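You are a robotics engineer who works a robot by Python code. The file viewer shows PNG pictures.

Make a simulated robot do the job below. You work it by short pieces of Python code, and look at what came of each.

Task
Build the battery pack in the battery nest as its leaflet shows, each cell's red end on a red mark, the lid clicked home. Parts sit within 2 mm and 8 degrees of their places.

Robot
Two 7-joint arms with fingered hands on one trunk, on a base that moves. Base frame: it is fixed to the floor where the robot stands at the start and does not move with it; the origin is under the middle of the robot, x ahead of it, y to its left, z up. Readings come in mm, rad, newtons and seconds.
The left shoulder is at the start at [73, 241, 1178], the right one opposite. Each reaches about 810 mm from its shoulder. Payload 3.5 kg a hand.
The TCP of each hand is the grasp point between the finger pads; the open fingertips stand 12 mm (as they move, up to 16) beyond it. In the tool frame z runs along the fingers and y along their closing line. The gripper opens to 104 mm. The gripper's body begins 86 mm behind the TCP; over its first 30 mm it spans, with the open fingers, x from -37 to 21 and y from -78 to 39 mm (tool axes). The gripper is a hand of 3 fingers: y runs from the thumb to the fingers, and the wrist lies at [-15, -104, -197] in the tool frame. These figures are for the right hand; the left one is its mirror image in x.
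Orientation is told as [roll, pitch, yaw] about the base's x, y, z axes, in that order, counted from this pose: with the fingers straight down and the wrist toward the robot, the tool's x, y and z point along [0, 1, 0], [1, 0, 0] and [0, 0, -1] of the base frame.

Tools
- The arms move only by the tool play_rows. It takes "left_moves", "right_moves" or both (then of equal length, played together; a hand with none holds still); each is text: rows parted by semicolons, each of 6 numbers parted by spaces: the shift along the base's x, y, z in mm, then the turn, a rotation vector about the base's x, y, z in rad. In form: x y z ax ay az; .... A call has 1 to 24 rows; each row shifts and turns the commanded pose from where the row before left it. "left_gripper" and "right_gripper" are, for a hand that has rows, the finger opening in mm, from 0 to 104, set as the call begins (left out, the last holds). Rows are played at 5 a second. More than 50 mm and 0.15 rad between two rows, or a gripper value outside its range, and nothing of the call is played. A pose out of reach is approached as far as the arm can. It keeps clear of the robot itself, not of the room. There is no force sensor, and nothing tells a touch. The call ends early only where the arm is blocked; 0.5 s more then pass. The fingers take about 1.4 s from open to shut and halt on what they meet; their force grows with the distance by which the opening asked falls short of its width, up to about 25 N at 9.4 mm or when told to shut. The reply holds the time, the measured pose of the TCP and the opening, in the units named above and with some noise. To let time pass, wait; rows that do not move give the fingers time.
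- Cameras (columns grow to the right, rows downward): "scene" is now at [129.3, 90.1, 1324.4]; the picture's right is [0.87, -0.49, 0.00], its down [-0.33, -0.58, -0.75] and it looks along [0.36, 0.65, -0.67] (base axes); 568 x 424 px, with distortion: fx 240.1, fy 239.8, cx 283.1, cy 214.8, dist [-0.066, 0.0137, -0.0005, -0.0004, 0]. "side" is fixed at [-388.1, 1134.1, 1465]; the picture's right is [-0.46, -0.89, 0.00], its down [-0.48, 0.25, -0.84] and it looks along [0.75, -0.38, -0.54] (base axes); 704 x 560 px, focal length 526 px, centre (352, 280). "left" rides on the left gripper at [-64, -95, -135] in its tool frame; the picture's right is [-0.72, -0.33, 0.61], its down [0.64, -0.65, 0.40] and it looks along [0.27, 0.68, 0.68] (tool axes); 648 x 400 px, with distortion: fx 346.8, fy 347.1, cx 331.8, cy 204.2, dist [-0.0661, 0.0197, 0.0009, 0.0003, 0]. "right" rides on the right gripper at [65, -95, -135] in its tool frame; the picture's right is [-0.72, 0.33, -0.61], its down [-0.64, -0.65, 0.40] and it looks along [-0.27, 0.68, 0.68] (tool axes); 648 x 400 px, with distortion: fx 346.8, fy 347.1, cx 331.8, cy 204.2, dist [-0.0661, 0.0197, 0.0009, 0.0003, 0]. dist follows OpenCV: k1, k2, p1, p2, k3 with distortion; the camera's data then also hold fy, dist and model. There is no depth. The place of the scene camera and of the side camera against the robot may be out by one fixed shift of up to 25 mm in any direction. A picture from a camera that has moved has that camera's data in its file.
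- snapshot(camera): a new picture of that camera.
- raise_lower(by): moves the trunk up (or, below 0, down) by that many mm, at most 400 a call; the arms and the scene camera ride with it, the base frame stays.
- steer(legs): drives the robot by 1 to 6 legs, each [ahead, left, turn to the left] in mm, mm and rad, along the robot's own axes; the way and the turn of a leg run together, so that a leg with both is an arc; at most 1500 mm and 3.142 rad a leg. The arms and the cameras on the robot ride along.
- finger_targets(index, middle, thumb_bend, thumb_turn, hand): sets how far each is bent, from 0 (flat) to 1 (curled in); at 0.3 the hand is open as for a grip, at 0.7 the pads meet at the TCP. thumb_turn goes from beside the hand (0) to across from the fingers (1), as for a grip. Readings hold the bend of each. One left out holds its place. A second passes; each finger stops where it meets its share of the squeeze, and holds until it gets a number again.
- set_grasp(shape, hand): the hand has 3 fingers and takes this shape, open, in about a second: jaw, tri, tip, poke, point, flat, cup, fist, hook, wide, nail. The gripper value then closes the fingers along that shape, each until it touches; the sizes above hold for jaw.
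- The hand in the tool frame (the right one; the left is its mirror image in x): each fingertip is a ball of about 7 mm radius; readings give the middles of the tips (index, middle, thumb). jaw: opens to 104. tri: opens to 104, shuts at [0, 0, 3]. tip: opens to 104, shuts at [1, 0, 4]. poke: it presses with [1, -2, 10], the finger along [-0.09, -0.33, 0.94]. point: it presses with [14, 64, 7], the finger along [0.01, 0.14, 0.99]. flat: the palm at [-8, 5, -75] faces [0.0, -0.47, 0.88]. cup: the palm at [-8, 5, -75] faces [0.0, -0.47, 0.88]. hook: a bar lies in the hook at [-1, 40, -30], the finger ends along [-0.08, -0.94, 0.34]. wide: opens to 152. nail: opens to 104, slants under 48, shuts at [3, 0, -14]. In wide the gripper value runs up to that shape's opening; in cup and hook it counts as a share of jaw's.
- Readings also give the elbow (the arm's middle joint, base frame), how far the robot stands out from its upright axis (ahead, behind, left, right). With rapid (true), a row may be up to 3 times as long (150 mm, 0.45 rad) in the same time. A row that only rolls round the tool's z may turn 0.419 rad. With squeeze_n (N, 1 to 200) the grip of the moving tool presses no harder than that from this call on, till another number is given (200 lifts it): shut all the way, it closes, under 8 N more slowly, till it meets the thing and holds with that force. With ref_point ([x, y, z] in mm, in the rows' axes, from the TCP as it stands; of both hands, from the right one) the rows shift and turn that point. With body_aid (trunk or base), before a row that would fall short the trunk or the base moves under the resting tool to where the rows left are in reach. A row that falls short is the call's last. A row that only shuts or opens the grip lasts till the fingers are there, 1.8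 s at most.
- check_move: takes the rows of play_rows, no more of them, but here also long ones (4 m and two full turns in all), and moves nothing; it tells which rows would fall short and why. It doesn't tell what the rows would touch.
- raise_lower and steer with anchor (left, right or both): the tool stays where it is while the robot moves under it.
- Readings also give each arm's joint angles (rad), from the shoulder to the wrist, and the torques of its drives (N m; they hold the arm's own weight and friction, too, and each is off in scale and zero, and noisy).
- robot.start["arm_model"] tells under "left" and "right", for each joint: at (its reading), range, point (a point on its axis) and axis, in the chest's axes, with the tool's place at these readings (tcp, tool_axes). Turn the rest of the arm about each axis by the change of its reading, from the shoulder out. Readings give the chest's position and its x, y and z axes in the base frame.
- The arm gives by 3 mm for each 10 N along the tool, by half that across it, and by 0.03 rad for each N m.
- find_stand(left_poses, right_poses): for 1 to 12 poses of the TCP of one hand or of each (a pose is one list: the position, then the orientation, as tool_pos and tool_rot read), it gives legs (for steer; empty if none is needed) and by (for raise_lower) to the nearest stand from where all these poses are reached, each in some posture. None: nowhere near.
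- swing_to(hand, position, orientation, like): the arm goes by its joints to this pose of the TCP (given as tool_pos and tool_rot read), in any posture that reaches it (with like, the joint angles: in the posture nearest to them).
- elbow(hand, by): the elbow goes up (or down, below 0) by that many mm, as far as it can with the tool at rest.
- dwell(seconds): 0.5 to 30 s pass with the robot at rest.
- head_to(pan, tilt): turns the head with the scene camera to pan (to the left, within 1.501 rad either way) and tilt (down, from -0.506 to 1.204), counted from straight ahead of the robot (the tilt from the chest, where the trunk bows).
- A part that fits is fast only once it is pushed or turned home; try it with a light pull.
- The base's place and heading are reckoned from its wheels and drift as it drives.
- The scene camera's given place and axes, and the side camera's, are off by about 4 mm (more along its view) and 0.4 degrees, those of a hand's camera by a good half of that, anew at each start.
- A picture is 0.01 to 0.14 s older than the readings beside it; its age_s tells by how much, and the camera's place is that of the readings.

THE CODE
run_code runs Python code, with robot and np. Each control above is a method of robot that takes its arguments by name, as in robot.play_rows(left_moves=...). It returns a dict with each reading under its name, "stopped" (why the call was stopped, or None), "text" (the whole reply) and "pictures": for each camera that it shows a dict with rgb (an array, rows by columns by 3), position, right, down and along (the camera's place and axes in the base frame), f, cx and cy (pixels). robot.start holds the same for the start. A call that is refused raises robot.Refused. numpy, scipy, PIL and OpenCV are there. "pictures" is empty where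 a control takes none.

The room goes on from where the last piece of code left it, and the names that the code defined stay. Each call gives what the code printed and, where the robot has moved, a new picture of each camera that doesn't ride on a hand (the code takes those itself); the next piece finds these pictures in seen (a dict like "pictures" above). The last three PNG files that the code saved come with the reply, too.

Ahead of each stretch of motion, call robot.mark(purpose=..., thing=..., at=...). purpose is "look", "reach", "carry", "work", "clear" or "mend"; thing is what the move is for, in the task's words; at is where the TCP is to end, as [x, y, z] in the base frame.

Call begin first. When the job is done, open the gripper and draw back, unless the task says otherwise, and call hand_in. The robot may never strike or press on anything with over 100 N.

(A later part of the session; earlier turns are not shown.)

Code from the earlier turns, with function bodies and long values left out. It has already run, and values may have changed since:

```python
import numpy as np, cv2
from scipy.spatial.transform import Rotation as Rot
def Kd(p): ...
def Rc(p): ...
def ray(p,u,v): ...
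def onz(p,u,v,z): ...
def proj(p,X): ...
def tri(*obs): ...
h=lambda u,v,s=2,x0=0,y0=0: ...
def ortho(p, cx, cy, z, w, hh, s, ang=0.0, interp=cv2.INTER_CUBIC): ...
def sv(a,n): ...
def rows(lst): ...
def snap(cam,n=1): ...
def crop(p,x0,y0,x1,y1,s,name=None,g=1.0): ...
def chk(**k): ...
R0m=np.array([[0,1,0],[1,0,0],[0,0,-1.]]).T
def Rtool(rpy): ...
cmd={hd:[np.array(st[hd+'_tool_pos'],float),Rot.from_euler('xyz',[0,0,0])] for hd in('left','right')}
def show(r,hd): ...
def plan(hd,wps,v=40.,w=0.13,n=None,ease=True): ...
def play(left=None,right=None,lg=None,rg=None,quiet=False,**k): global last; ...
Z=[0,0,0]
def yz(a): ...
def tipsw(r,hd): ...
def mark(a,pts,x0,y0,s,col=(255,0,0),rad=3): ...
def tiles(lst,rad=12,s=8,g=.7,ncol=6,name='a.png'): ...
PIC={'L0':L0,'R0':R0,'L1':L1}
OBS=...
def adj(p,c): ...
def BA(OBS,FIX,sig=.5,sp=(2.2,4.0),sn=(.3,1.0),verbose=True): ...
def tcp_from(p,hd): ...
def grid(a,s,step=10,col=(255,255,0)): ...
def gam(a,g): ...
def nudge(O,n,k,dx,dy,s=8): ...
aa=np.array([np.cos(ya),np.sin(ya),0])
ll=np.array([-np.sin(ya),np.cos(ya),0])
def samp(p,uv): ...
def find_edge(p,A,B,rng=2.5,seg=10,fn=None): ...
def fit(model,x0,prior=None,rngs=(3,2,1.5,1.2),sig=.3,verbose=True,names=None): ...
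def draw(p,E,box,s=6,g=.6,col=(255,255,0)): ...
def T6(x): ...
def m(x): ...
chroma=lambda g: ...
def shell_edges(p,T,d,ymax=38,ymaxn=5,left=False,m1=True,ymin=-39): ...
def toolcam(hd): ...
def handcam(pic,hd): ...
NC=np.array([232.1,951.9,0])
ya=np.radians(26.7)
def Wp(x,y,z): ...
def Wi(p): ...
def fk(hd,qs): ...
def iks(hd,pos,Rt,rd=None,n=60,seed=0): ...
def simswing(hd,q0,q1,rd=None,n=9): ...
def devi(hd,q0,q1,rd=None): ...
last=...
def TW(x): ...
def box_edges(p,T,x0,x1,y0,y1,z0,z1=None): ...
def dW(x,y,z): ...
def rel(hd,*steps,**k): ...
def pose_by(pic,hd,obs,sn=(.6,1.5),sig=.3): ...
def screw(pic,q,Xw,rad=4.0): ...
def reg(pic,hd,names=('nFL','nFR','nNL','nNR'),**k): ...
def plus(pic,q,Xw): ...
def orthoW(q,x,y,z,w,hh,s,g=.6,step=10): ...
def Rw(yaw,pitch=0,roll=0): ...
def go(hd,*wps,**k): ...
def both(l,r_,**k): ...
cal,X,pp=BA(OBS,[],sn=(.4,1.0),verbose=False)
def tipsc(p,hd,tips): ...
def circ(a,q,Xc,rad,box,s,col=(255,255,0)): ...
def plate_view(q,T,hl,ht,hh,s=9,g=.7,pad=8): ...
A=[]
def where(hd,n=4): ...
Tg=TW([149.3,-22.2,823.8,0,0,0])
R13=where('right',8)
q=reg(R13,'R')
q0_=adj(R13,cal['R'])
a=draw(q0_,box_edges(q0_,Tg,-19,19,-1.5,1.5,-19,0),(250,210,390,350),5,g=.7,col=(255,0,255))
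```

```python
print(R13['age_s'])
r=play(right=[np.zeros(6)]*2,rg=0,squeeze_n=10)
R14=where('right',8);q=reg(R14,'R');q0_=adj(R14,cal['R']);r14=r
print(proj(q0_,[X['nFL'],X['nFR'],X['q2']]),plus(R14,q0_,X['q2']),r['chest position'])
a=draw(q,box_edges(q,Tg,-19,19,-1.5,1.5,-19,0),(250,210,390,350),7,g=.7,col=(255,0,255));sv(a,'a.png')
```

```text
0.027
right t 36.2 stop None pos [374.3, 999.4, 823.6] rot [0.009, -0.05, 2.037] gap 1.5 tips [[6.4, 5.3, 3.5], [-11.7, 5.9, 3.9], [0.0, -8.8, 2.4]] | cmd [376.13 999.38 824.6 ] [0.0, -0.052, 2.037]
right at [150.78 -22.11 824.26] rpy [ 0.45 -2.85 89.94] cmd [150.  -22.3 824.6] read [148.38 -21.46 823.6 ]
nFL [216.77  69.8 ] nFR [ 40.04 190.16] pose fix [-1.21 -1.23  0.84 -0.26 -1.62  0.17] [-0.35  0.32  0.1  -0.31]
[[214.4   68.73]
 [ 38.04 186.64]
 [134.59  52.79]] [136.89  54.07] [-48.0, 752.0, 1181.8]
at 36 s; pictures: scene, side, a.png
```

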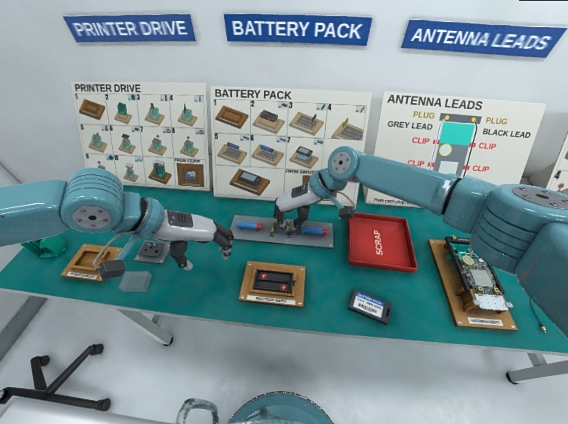

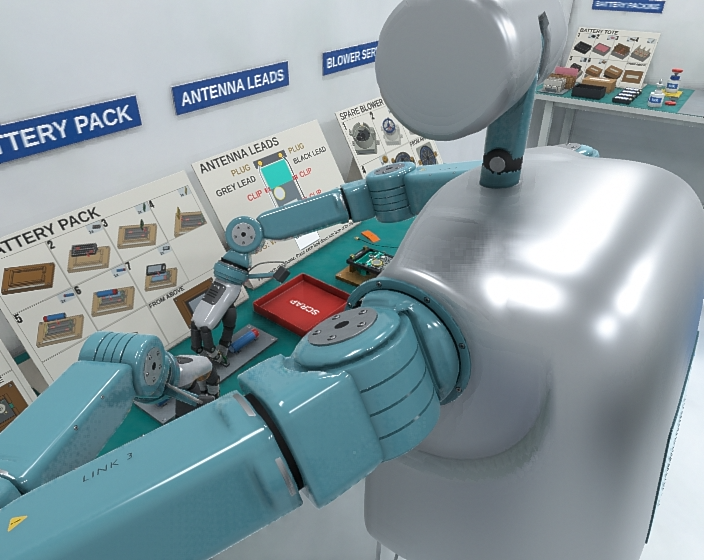

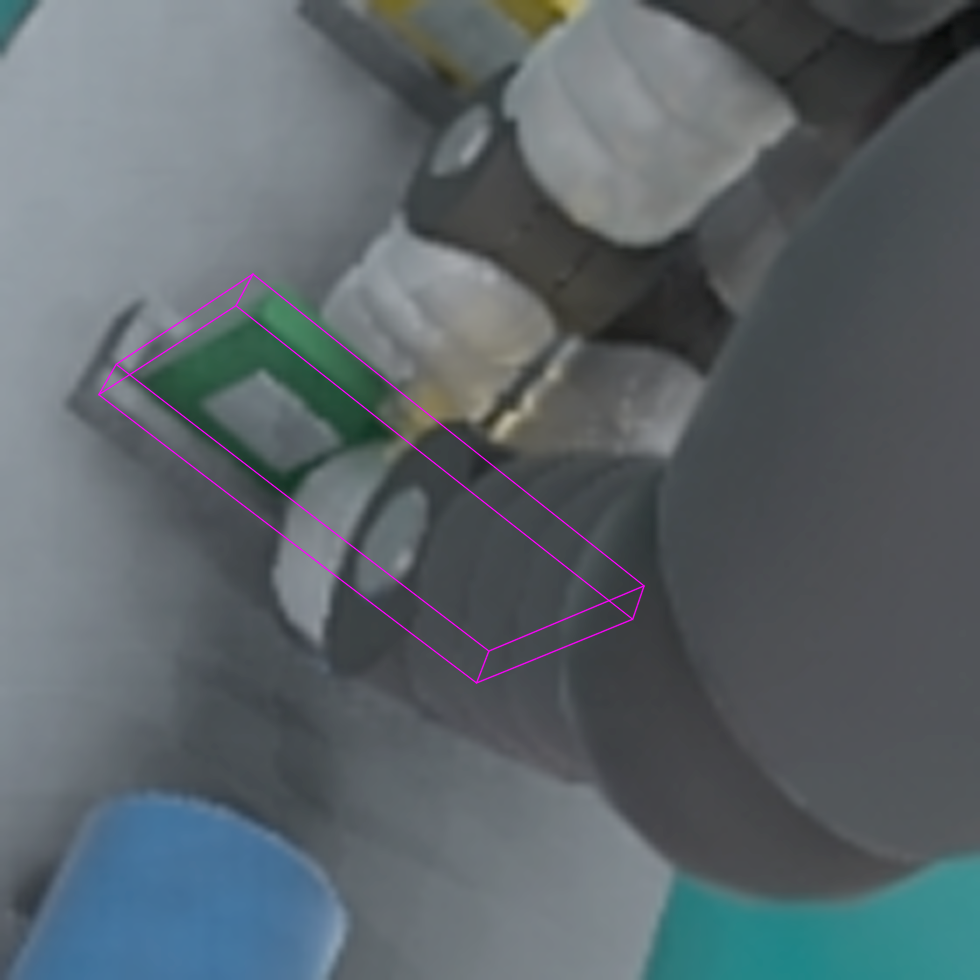

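```python
robot.mark(purpose='carry',thing='green board',at=Wp(0.3,-37.5,834).tolist())
rr=go('right',((150,-22.3,838),None),n=2)
cp=cmd['right'][0].copy();cmd['right'][0]=Wp(150,-22.3,838)
rr+=go('right',((125,-25,858),None),((25,-35,858),None),((0.3,-37.5,846),None),v=30);cmd['right'][0]=cp
r=play(right=rr);r15=r
R15=where('right',12);L15=where('left',12)
crop(R15,0,0,648,400,2,'a.png');crop(L15,330,30,490,190,7,'b.png',g=.7);crop(R15,220,190,390,360,7,'c.png',g=.6);
```

```text
right t 38.6 stop None pos [249.0, 918.3, 845.1] rot [0.009, -0.05, 2.037] gap 1.5 tips [[6.4, 5.3, 3.5], [-11.7, 5.9, 3.9], [0.0, -8.8, 2.4]] | cmd [249.22 918.53 846.  ] [0.0, -0.052, 2.037]
right at [ -0.49 -36.17 844.21] rpy [ 0.48 -2.9  89.95] cmd [  0.3 -37.5 846. ] read [  0.   -37.61 845.1 ]
left at [  0.03 134.69 886.43] rpy [ -0.06  -0.01 -59.95] cmd [ -0. 135. 885.] read [  0.05 135.19 886.5 ]
at 39 s; pictures: scene, side, a.png, b.png, c.png
```

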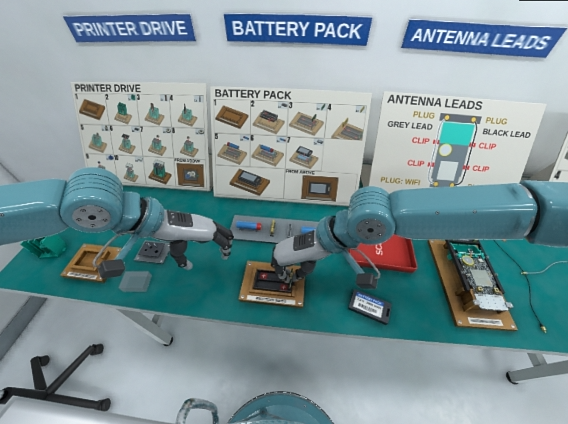

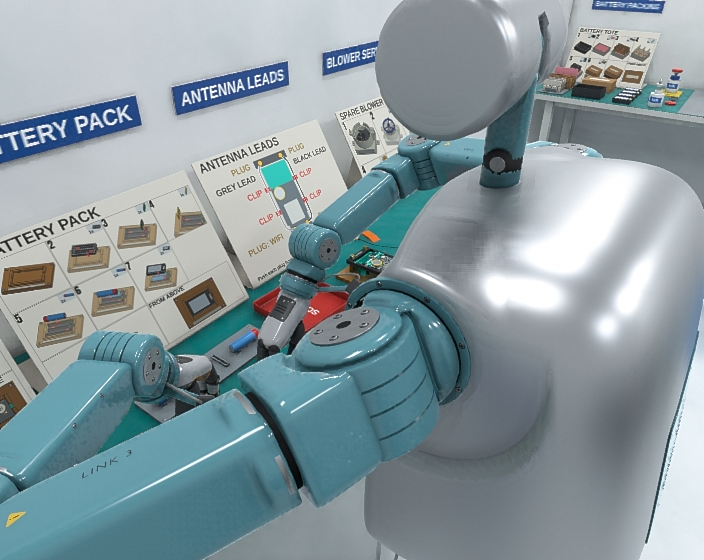

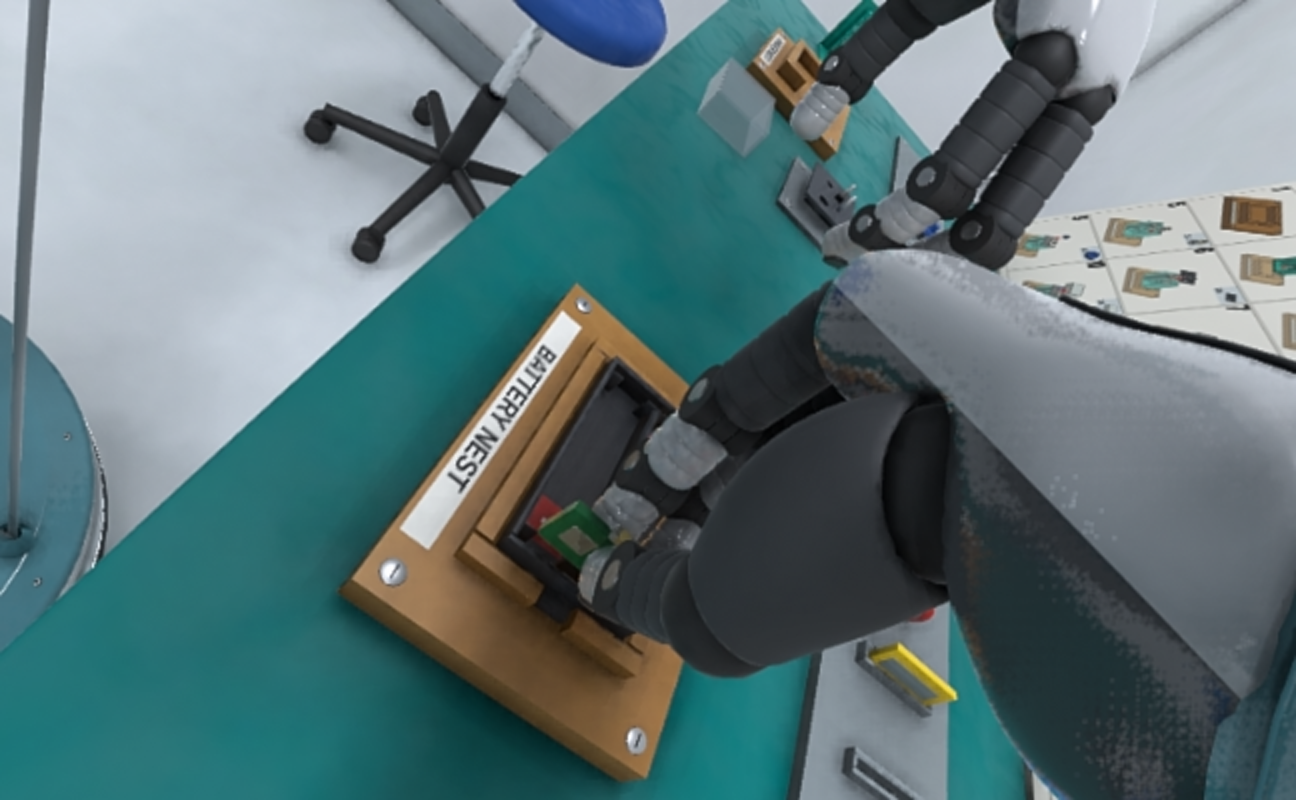

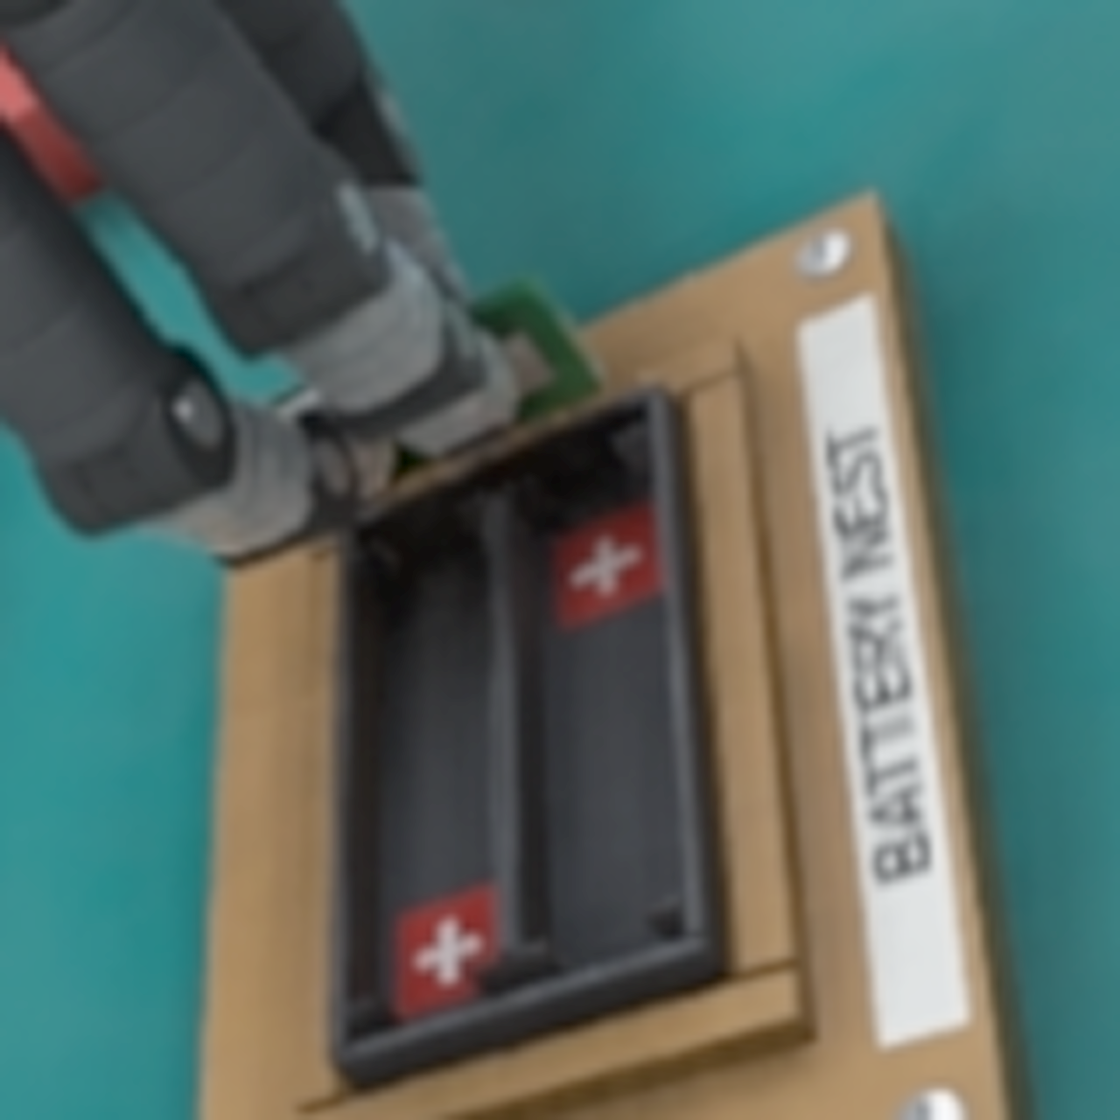

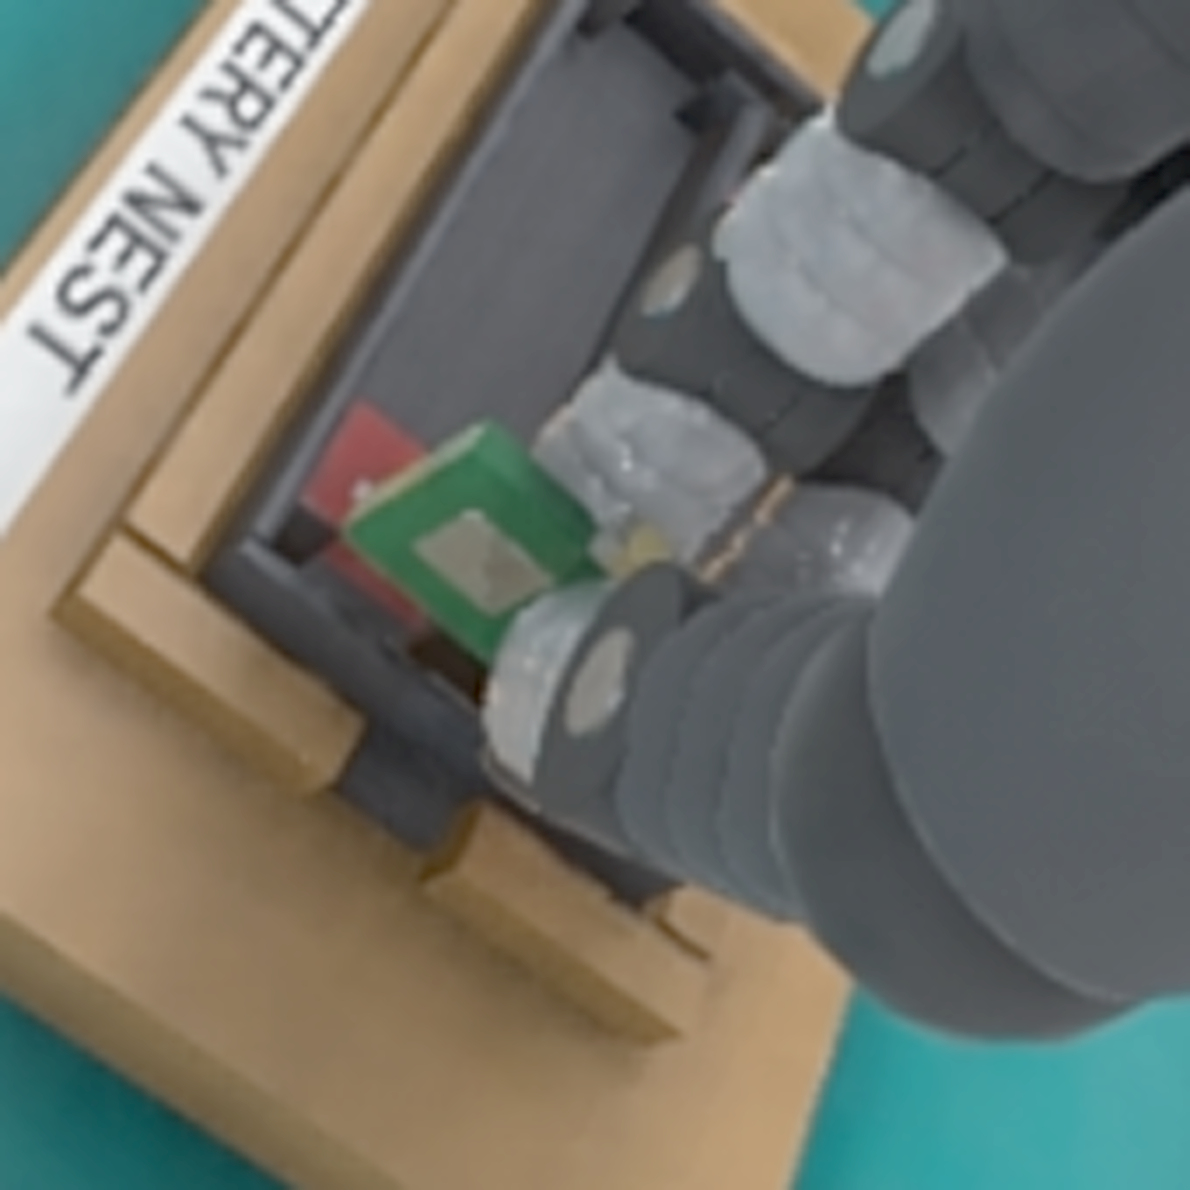

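```python
def addview(k,pic,skip=(),plusn=('q1','q2')):
    PIC[k]=pic;q=adj(pic,cal[k[0]]);got=[]
    for n in('nFL','nFR','nNL','nNR'):
        if n in skip: continue
        uv=screw(pic,q,X[n])
        if uv is not None and np.linalg.norm(uv-proj(q,X[n])[0])<7: OBS[n][k]=uv;got.append(n)
    for n in plusn: OBS[n][k]=plus(pic,q,X[n]);got.append(n)
    print(k,got)
addview('R14',R14,plusn=('q2',),skip=('nNL','nNR'));addview('R15',R15,plusn=(),skip=('nFL',));addview('L15',L15)
cal,X,pp=BA(OBS,[],sig=.3,sn=(.9,1.5),verbose=False);print(cal)
for n in('nFL','nFR','nNL','nNR','q1','q2'): print(n,Wi(X[n]),[(k,np.round(proj(pp[k],X[n])[0]-OBS[n][k],2).tolist()) for k in('R15','L15') if k in OBS[n]])
for k in PIC: samp(PIC[k],np.zeros((1,2)));pp[k]['_f']=PIC[k]['_f']
qR,qL=pp['R15'],pp['L15']
for nm,a,b in(('top inner',(487,421),(521,287)),('top outer',(475,445),(530,275)),('bot inner',(357,505),(598,392)),('bot outer',(342,528),(607,378))):
    Y,e=tri((qR,*h(*a,7,220,190)),(qL,*h(*b,7,330,30)));print(nm,Wi(Y),e)
```

```text
R14 ['nFL', 'nFR', 'q2']
R15 ['nFR', 'nNL', 'nNR']
L15 ['nFL', 'nNL', 'nNR', 'q1', 'q2']
{'L': array([ 0.9 , -0.17,  0.95,  2.85, -3.58,  1.09]), 'R': array([ 2.55, -1.15,  1.28, -2.75,  3.49, -3.49])}
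nFL [ 39.47  61.29 811.88] [('L15', [-0.13, 0.04])]
nFR [ 39.4  -61.08 811.83] [('R15', [0.08, -0.02])]
nNL [-40.8   61.31 811.71] [('R15', [0.06, 0.01]), ('L15', [-0.08, 0.22])]
nNR [-40.88 -61.19 811.92] [('R15', [-0.1, 0.01]), ('L15', [0.05, -0.04])]
q1 [-10.88 -24.   813.63] [('L15', [0.12, -0.18])]
q2 [ 11.16  23.99 813.63] [('L15', [0.03, -0.03])]
top inner [-18.39 -35.93 847.11] [0.7, 0.7]
top outer [-18.73 -37.97 846.62] [0.2, 0.2]
bot inner [-18.44 -35.57 828.88] [0.5, 0.5]
bot outer [-18.95 -37.79 828.45] [0.0, 0.0]
at 39 s; pictures: none, as the robot has not moved
```

```python
green=lambda g:np.abs(g[:,1]-.5*g[:,0]-.5*g[:,2])
gb=lambda g:np.abs(g[:,1]-g[:,2])
def m(x):
    T=TW(x[:6]);hl,ht,H=19,x[6],x[7]
    return [(qR,T(-hl+1,-ht,-H),T(-3,-ht,-H),chroma),(qR,T(-hl+1,ht,0),T(-9,ht,0),green),(qR,T(-hl+1,-ht,0),T(-9,-ht,0)),(qR,T(-hl,ht,-H+2),T(-hl,ht,-1),chroma),(qR,T(-hl,-ht,-H+2),T(-hl,-ht,-1),lambda g:np.abs(g.sum(1))),
            (qL,T(-hl+1,ht,-H),T(-5,ht,-H),chroma),(qL,T(12,ht,-H),T(hl-1,ht,-H),chroma),(qL,T(-hl+1,-ht,0),T(-11,-ht,0),gb),(qL,T(-hl,-ht,-8),T(-hl,-ht,-1),gb),(qL,T(-hl,-ht,-H+1),T(-hl,-ht,-12),chroma)]
x=fit(m,[.3,-36.8,846.9,0,0,0,1.5,18.7],[1,1,1,3,3,3,.1,.5],rngs=(1.5,1.2,1),names='x y z rx ry rz ht H'.split())
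def slot_edges(q,sg,zt=822.1,c=(.14,0)):
    return box_edges(q,TW([c[0],c[1]+sg*36.7,0,0,0,0]),-20.5,20.5,-2.15,2.15,zt)
T=TW(x[:6]);A=[]
for q,bx_,s_ in((qR,(245,235,345,325),7),(qL,(370,55,440,118),10)):
    A.append(draw(q,box_edges(q,T,-19,19,-x[6],x[6],-x[7],0)+slot_edges(q,-1),bx_,s_,g=.55,col=(255,255,0)))
sv(np.hstack(A),'a.png')
```

```text
x=-0.01(0.29) y=-38.49(0.49) z=846.84(0.42) rx=-0.37(0.89) ry=-1.21(1.60) rz=-5.05(1.92) ht=1.40(0.10) H=17.95(0.36)
res [(2, 0.0), (1, -0.09), (1, -0.01), (1, -0.15), (1, 0.46), (1, -0.18), None, (1, 0.03), (1, 0.04), (1, 0.16)]
at 39 s; pictures: a.png
```

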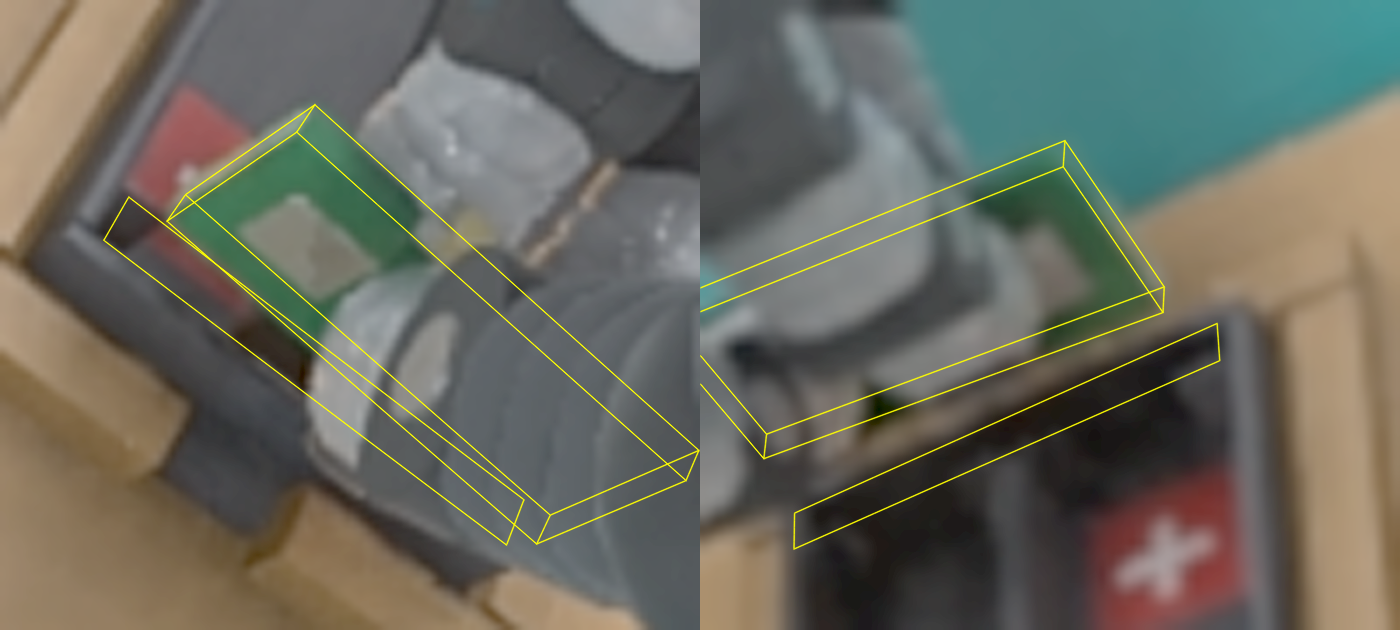

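```python
R15b=snap('right',30);L15b=snap('left',30)
def wi(q,pic):
    q=dict(q);q['rgb']=pic['rgb'];q.pop('_f',None);samp(q,np.zeros((1,2)));return q
qR,qL=wi(qR,R15b),wi(qL,L15b)
def face(q,yv,x0,x1,z0,z1,s=18,g=.55):
    """view rectified on the plane y=yv of the work frame: x to the right, z up"""
    xs=np.arange(x0,x1,1/s);zs=np.arange(z1,z0,-1/s);xx,zz=np.meshgrid(xs,zs)
    Pw=NC+xx[...,None]*aa+yv*ll+zz[...,None]*np.array([0,0,1.])
    c=(Pw.reshape(-1,3)-q['position'])@Rc(q);K,d=Kd(q);x=c[:,0]/c[:,2];y=c[:,1]/c[:,2];r2=x*x+y*y;k=1+d[0]*r2+d[1]*r2*r2
    u=K[0,0]*(x*k+2*d[2]*x*y+d[3]*(r2+2*x*x))+K[0,2];v=K[1,1]*(y*k+d[2]*(r2+2*y*y)+2*d[3]*x*y)+K[1,2]
    a=np.ascontiguousarray(gam(cv2.remap(q['rgb'],u.reshape(xx.shape).astype('f4'),v.reshape(xx.shape).astype('f4'),cv2.INTER_CUBIC),g))
    for xv in np.arange(np.ceil(x0/5)*5,x1,5):
        for zv in np.arange(np.ceil(z0/5)*5,z1,5):
            cv2.circle(a,(int((xv-x0)*s),int((z1-zv)*s)),3 if (xv==0 and zv%10==0) else 1,(255,255,0),-1)
    return a
sv(np.vstack([face(qR,-38.2,-25,25,815,855),face(qL,-35.2,-25,25,815,855)]),'a.png')
```

```text
at 39 s; pictures: a.png
```

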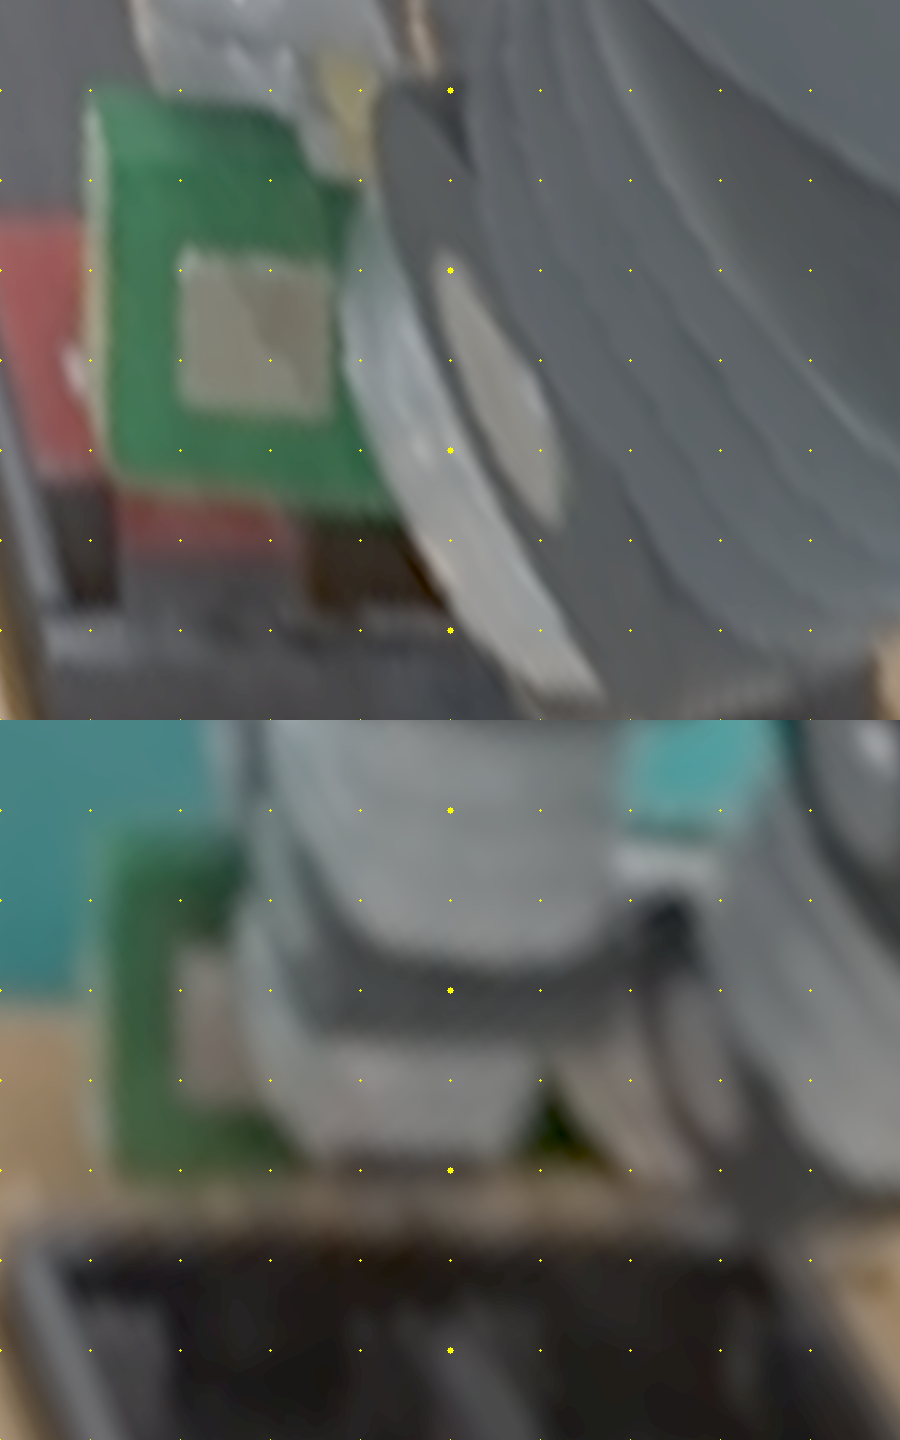

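```python
find_edge.__defaults__=(2.5,5,None)
lum=lambda g:np.abs(g.sum(1))
red=lambda g:np.abs(g[:,0])
def boardR(q,T,ht,H,pd,bottom=True,top=-9):
    hl=19;E=[(q,T(-hl+1,-ht,0),T(top,-ht,0),lum),(q,T(-hl+1,ht,0),T(-15 if bottom else top,ht,0),green),(q,T(-hl,ht,-13),T(-hl,ht,-1),chroma)]
    if bottom: E+=[(q,T(-hl+1,-ht,-H),T(-4,-ht,-H),chroma)]
    a,b,c,d=pd;yy=-ht-.1
    E+=[(q,T(a+.7,yy,c),T(b-.7,yy,c),red),(q,T(a+.7,yy,d),T(b-.7,yy,d),red),(q,T(a,yy,c-.7),T(a,yy,d+.7),red),(q,T(b,yy,c-.7),T(b,yy,d+.7),red)]
    return E
q13=wi(pp['R14'],R13)
def m(x):
    T=TW(x[:6]);ht,H=1.5,x[6];pd=x[7:11];hl=19
    E=boardR(qR,T,ht,H,pd)+boardR(q13,TW([x[11],x[12],x[13],0,0,0]),ht,H,pd,False)
    E+=[(qL,T(-hl+1,ht,-H),T(-10,ht,-H),chroma),(qL,T(4.5,ht,-H),T(7.5,ht,-H),red),(qL,T(-hl+1,-ht,0),T(-14,-ht,0),gb),(qL,T(-hl,-ht,-8),T(-hl,-ht,-1),gb),(qL,T(-hl,-ht,-H+1),T(-hl,-ht,-12),chroma)]
    return E
x=fit(m,[.3,-37.8,846.4,0,1.3,-3,18,-15,-6.7,-5.5,-14,149.8,-22.4,824],[1,1,1,3,3,3,.5,1,1,1,1,1,1,1],rngs=(1.5,1.2,1),names='x y z rx ry rz H a b c d x0 y0 z0'.split())
T=TW(x[:6]);print([Wi(T(s_,0,-x[6])) for s_ in(-19,0,19)])
sv(np.hstack([draw(qR,m(x),(255,240,325,300),7,g=.55),draw(q13,m(x),(260,240,330,300),7,g=.55),draw(qL,m(x),(370,55,430,115),7,g=.55)]),'a.png');xb=x
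```

```text
x=0.48(0.14) y=-38.20(0.26) z=846.20(0.26) rx=-0.13(0.73) ry=1.02(0.85) rz=-3.64(0.84) H=17.73(0.26) a=-15.60(0.15) b=-6.94(0.36) c=-4.48(0.16) d=-12.99(0.19) x0=150.14(0.28) y0=-22.07(0.57) z0=823.86(0.77)
res [(2, -0.06), (1, 0.0), (3, 0.1), (5, -0.01), (2, 0.04), (2, 0.01), (1, -0.07), (1, 0.48), (3, -0.05), (3, 0.05), (3, -0.36), (2, -0.01), (2, 0.02), (1, 0.05), (1, -0.68), (1, -0.32), (1, 0.11), (1, 0.13), (1, -0.21), (1, 0.31)]
[array([-18.79, -37.01, 828.81]), array([  0.17, -38.22, 828.47]), array([ 19.12, -39.43, 828.13])]
at 39 s; pictures: a.png
```

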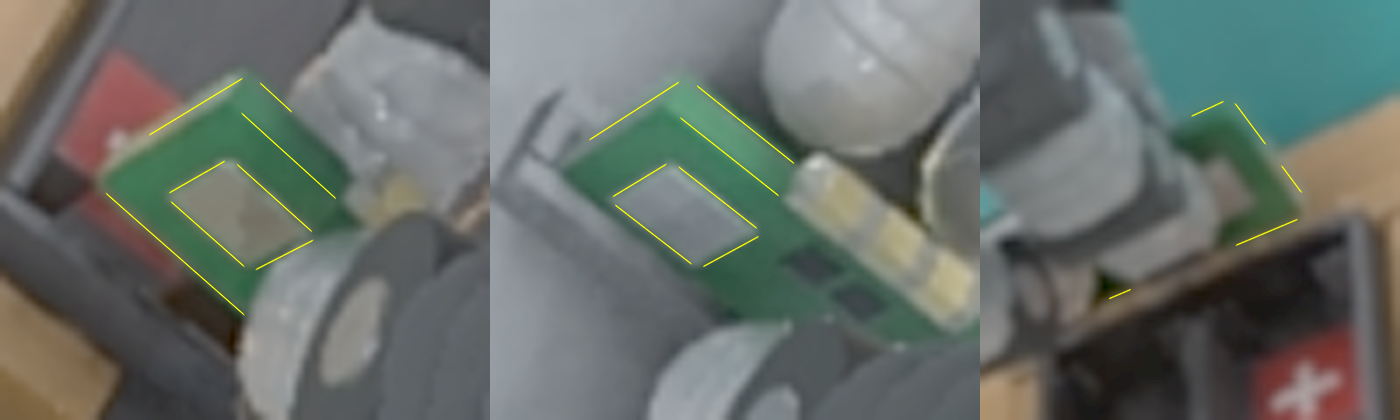

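```python
r=play(right=rel('right',(0,1.5,-4.8,3.4),n=3))
R16=where('right',24);L16=where('left',24)
def reg2(pic,hd,skip=(),plusn=(),sn=(1.0,1.5)):
    q=adj(pic,cal[hd]);obs=[];got=[]
    for n in('nFL','nFR','nNL','nNR'):
        if n in skip: continue
        uv=screw(pic,q,X[n])
        if uv is not None and np.linalg.norm(uv-proj(q,X[n])[0])<8: obs.append((X[n],uv));got.append(n)
    for n in plusn: obs.append((X[n],plus(pic,q,X[n])));got.append(n)
    print(got,end=' ');return pose_by(pic,hd,obs,sn=sn,sig=.15)
qR=reg2(R16,'R',skip=('nFL',));qL=reg2(L16,'L',skip=('nFR',),plusn=('q1','q2'))
def mb(x):
    T=TW(x[:6]);ht,H=1.5,xb[6];pd=xb[7:11];hl=19
    E=boardR(qR,T,ht,H,pd)
    E+=[(qL,T(-hl+1,-ht,0),T(-14,-ht,0),gb),(qL,T(-hl,-ht,-7),T(-hl,-ht,-1),green),(qL,T(-hl+1,ht,-H),T(-10,ht,-H),green)]
    return E
x=fit(mb,[.48,-36.7,841.4,-.1,1,-.2],[1,1,1,.5,.5,1],rngs=(2,1.5,1),names='x y z rx ry rz'.split())
T=TW(x[:6]);print([Wi(T(s_,0,-xb[6])) for s_ in(-19,0,19)])
A=[]
for q,bx_,s_ in((qR,(245,235,345,325),7),(qL,(370,55,440,118),10)):
    A.append(draw(q,mb(x)+slot_edges(q,-1),bx_,s_,g=.55,col=(255,255,0)))
sv(np.hstack(A),'a.png')
sv(np.hstack([face(qR,-38.2,-25,25,815,850,14),face(qL,-35.2,-25,25,815,850,14)]),'b.png')
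```

```text
right t 39.5 stop None pos [247.9, 919.7, 840.3] rot [0.009, -0.05, 2.093] gap 1.5 tips [[6.4, 5.3, 3.5], [-11.7, 5.9, 3.9], [0.0, -8.8, 2.4]] | cmd [248.54 919.87 841.2 ] [0.0, -0.052, 2.096]
right at [  0.12 -36.25 839.99] rpy [ 0.54 -2.81 93.25] cmd [  0.3 -36.  841.2] read [ -0.35 -35.87 840.3 ]
left at [  0.06 134.67 886.18] rpy [ -0.07   0.01 -59.95] cmd [ -0. 135. 885.] read [  0.05 135.19 886.3 ]
['nFR', 'nNL', 'nNR'] pose fix [-0.81 -0.46  0.68  0.84 -0.03  0.05] [-0.02 -0.06  0.05 -0.01 -0.02  0.06]
['nFL', 'nNL', 'nNR', 'q1', 'q2'] pose fix [-0.27  0.78 -0.91  0.43 -0.    1.25] [-0.05  0.02 -0.01  0.11 -0.01  0.08  0.07 -0.16  0.01 -0.05]
x=0.26(0.13) y=-37.19(0.22) z=840.66(0.20) rx=-0.05(0.34) ry=0.98(0.47) rz=-0.05(0.72)
res [(2, 0.02), (1, 0.06), (3, 0.22), (5, 0.01), (2, -0.02), (2, -0.06), (1, 0.14), (1, 0.77), (1, -0.11), None, (1, 0.19)]
[array([-19.03, -37.19, 823.26]), array([ -0.04, -37.2 , 822.93]), array([ 18.96, -37.22, 822.61])]
at 40 s; pictures: scene, side, a.png, b.png
```

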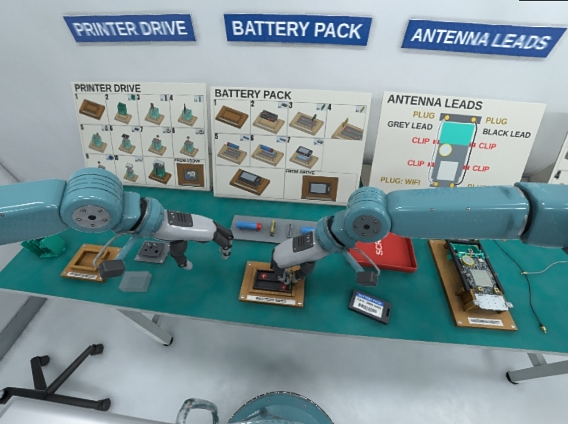

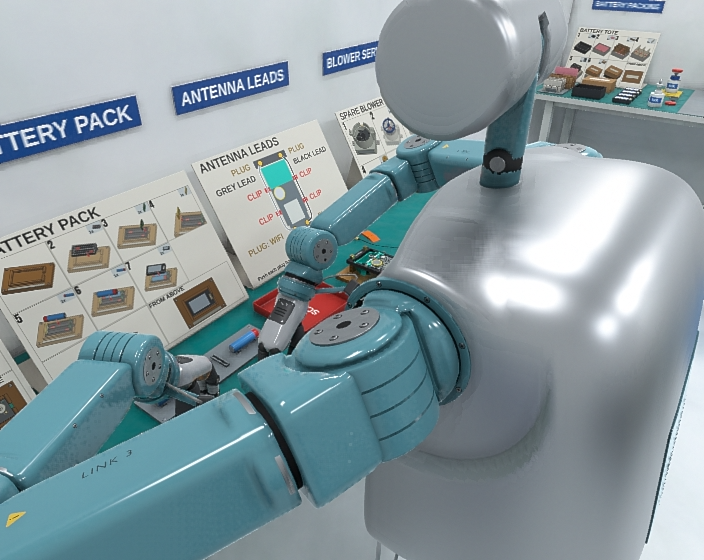

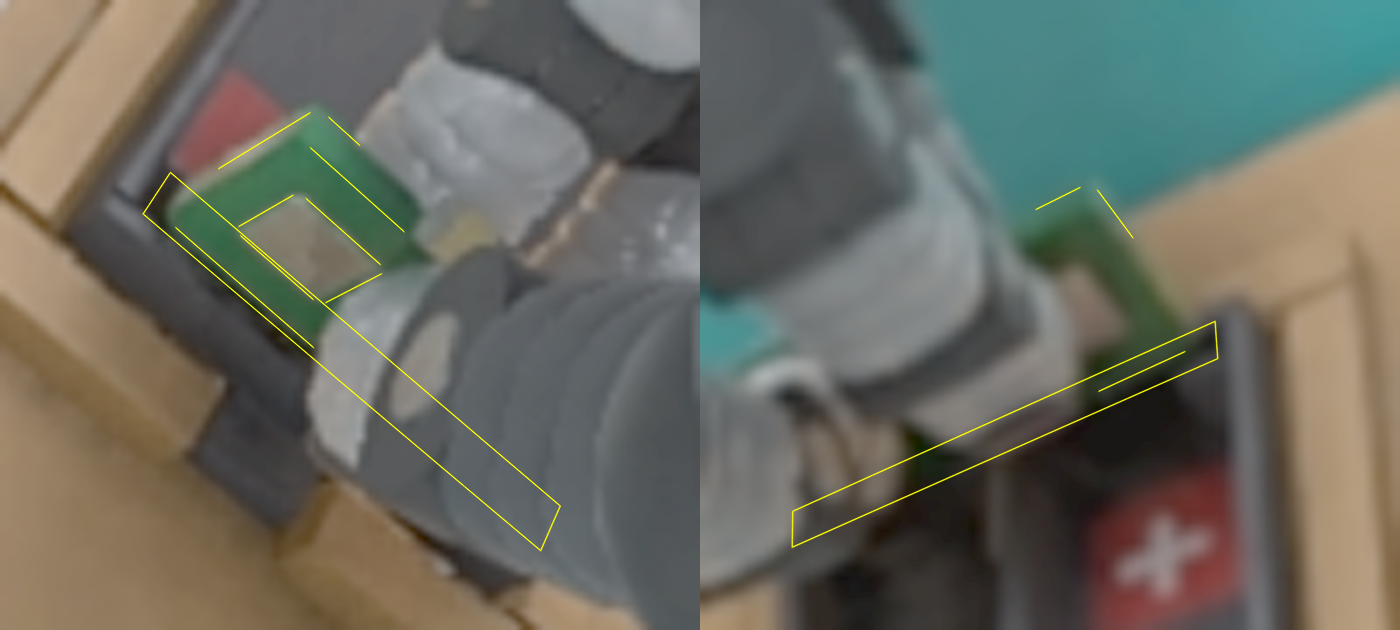

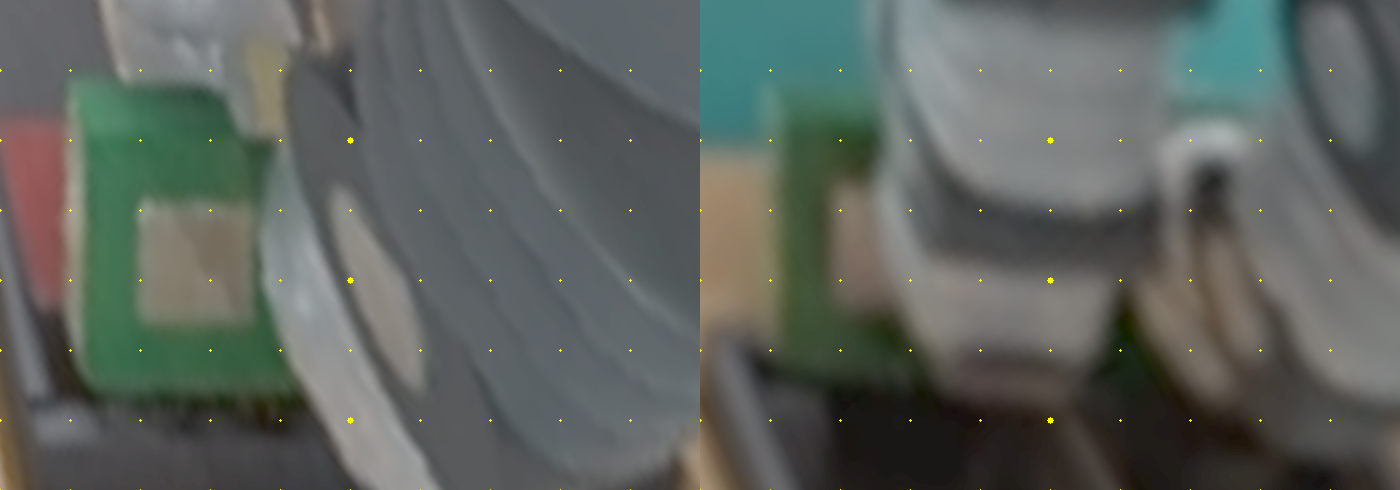

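```python
r=play(right=[np.r_[dW(0,.6,0),Z],np.r_[dW(0,0,-1.5),Z],np.r_[dW(0,0,-2),Z],np.r_[dW(0,0,-2),Z],np.r_[dW(0,0,-2),Z]])
R17=where('right',16);L17=where('left',16)
qR=reg2(R17,'R',skip=('nFL',));qL=reg2(L17,'L',skip=('nFR',),plusn=('q2',))
def mb2(x):
    T=TW(x[:6]);ht,H=1.5,xb[6];pd=xb[7:11];hl=19
    E=boardR(qR,T,ht,H,pd);E=E[:3]+[E[4],E[6]]
    E+=[(qL,T(-hl+1,-ht,0),T(-14,-ht,0),green),(qL,T(-hl,-ht,-7),T(-hl,-ht,-1),green)]
    return E
x=fit(mb2,[.26,-36.7,833.2,-.1,1,0],[1,1,1,.5,.5,1],rngs=(2,1.5,1),names='x y z rx ry rz'.split())
A=[]
for q,bx_,s_ in((qR,(245,235,345,325),7),(qL,(370,55,440,118),10)):
    A.append(draw(q,mb2(x),bx_,s_,g=.55,col=(255,255,0)))
sv(np.hstack(A),'a.png')
```

```text
right t 41.0 stop None pos [247.6, 921.0, 832.4] rot [0.009, -0.05, 2.093] gap 1.5 tips [[6.4, 5.3, 3.5], [-11.7, 5.9, 3.9], [0.0, -8.8, 2.4]] | cmd [248.27 920.41 833.7 ] [0.0, -0.052, 2.096]
right at [ -0.3  -36.14 832.79] rpy [ 0.56 -2.82 93.29] cmd [  0.3 -35.4 833.7] read [ -0.04 -34.57 832.4 ]
left at [ -0.01 134.71 886.2 ] rpy [ -0.06   0.   -59.95] cmd [ -0. 135. 885.] read [  0.05 135.19 886.3 ]
['nFR', 'nNL', 'nNR'] pose fix [ 0.19 -0.41  1.52 -0.05  0.3  -0.32] [ 0.03 -0.06  0.03  0.06 -0.04  0.01]
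['nFL', 'nNL', 'nNR', 'q2'] pose fix [-0.18  0.74 -0.71  0.64 -0.34  1.32] [-0.1   0.07 -0.    0.21 -0.05  0.05  0.15 -0.35]
x=0.82(0.15) y=-36.27(0.26) z=833.60(0.23) rx=-0.22(0.51) ry=0.81(0.53) rz=-0.13(0.87)
res [(3, 0.05), (1, -0.08), (3, -0.04), (2, 0.0), (1, 0.3), (1, 0.02), (1, -0.02)]
at 41 s; pictures: scene, side, a.png
```

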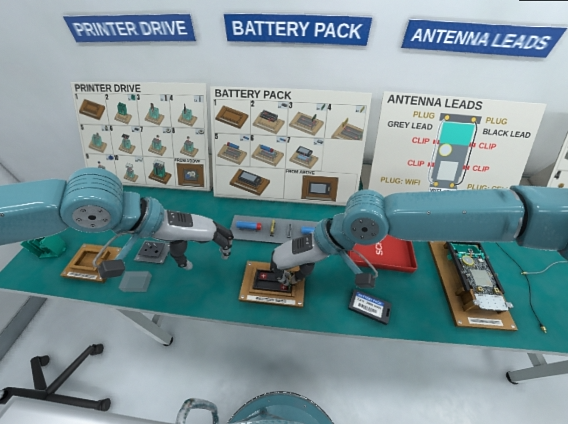

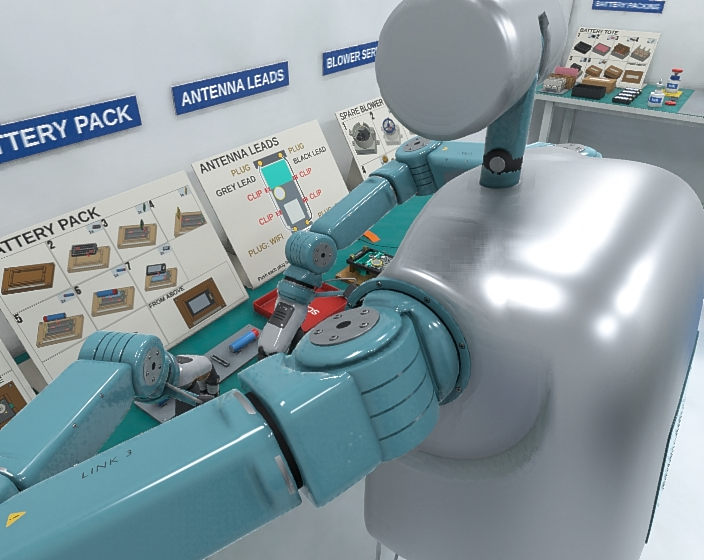

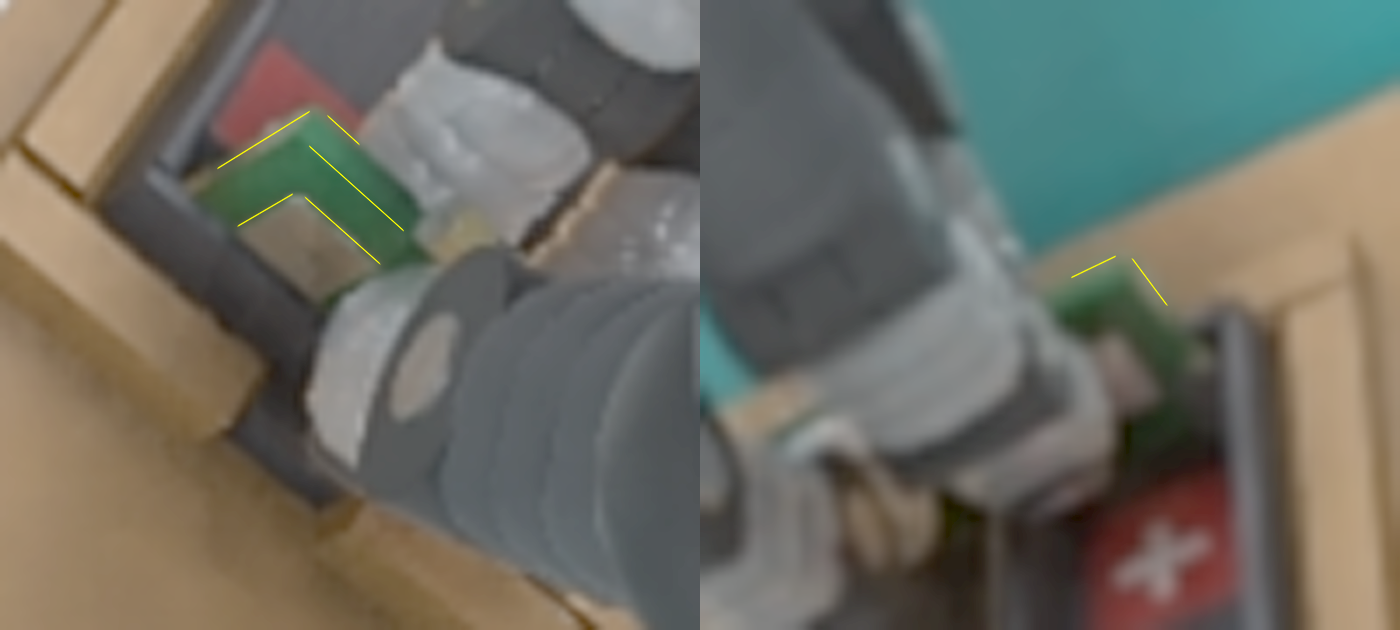

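```python
r=play(right=[np.r_[dW(-.4,-.2,-1.3),Z],np.r_[dW(0,0,-1.2),Z]])
R18=where('right',8);L18=snap('left',8)
qR=reg2(R18,'R',skip=('nFL',));qL=reg2(L18,'L',skip=('nFR',),plusn=('q2',))
x=fit(mb2,[.4,-36.5,831.8,-.1,.8,0],[1,1,1,.5,.5,1],rngs=(2,1.5,1),names='x y z rx ry rz'.split())
robot.mark(purpose='clear',thing='green board',at=Wp(0,-36,850).tolist())
r=play(right=[np.zeros(6)]*2,rg=20)
R19=where('right',16);L19=snap('left',16)
qR=reg2(R19,'R',skip=('nFL',));qL=reg2(L19,'L',skip=('nFR',),plusn=('q2',))
x=fit(mb2,[.4,-36.5,831.6,-.1,.3,0],[1,1,1,2,1,1],rngs=(2,1.5,1),names='x y z rx ry rz'.split())
A=[]
for q,bx_,s_ in((qR,(245,235,345,325),7),(qL,(370,55,440,118),10)):
    A.append(draw(q,mb2(x),bx_,s_,g=.55,col=(255,255,0)))
sv(np.hstack(A),'a.png')
```

```text
right t 41.7 stop None pos [247.1, 920.5, 831.1] rot [0.009, -0.05, 2.093] gap 1.8 tips [[6.4, 5.3, 3.5], [-11.2, 5.5, 4.1], [0.0, -8.8, 2.4]] | cmd [248.01 920.05 831.2 ] [0.0, -0.052, 2.096]
right at [  1.53 -35.16 830.66] rpy [ 0.46 -2.92 93.24] cmd [ -0.1 -35.6 831.2] read [ -0.71 -34.79 831.1 ]
['nFR', 'nNL', 'nNR'] pose fix [-1.63 -1.26  0.49  0.14 -0.27 -0.5 ] [ 0.07 -0.08  0.04  0.07 -0.11  0.02]
['nFL', 'nNL', 'nNR', 'q2'] pose fix [-0.15  0.8  -0.62  0.82 -0.21  1.68] [-0.17  0.19 -0.07  0.27 -0.09  0.08  0.34 -0.57]
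x=0.18(0.16) y=-36.18(0.27) z=831.60(0.26) rx=-0.25(0.52) ry=0.54(0.57) rz=-0.13(0.88)
res [(2, 0.02), (1, 0.11), (3, -0.31), (2, -0.04), (1, 0.37), (1, 0.14), (1, -0.27)]
right t 43.1 stop None pos [247.1, 920.5, 830.6] rot [0.009, -0.05, 2.093] gap 20.7 tips [[6.4, 16.4, 4.2], [-10.5, 16.7, 4.8], [0.5, -17.1, 2.2]] | cmd [248.01 920.05 831.2 ] [0.0, -0.052, 2.096]
right at [  1.48 -35.23 830.29] rpy [ 0.48 -2.89 93.25] cmd [ -0.1 -35.6 831.2] read [ -0.71 -34.79 830.6 ]
['nFR', 'nNL', 'nNR'] pose fix [-1.5  -1.31  0.54  0.04 -0.49 -0.02] [ 0.03 -0.03  0.01  0.05 -0.05 -0.02]
['nFL', 'nNL', 'nNR', 'q2'] pose fix [-0.09  0.78 -0.49  0.83 -0.21  1.48] [-0.15  0.18 -0.07  0.28 -0.1   0.07  0.33 -0.57]
x=0.00(0.18) y=-36.31(0.27) z=831.90(0.35) rx=-1.82(1.72) ry=-0.70(1.21) rz=0.02(0.88)
res [(3, -0.03), (1, 0.25), (3, -0.24), (2, -0.03), (1, 0.23), (1, 0.06), (1, -0.14)]
at 43 s; pictures: scene, side, a.png
```

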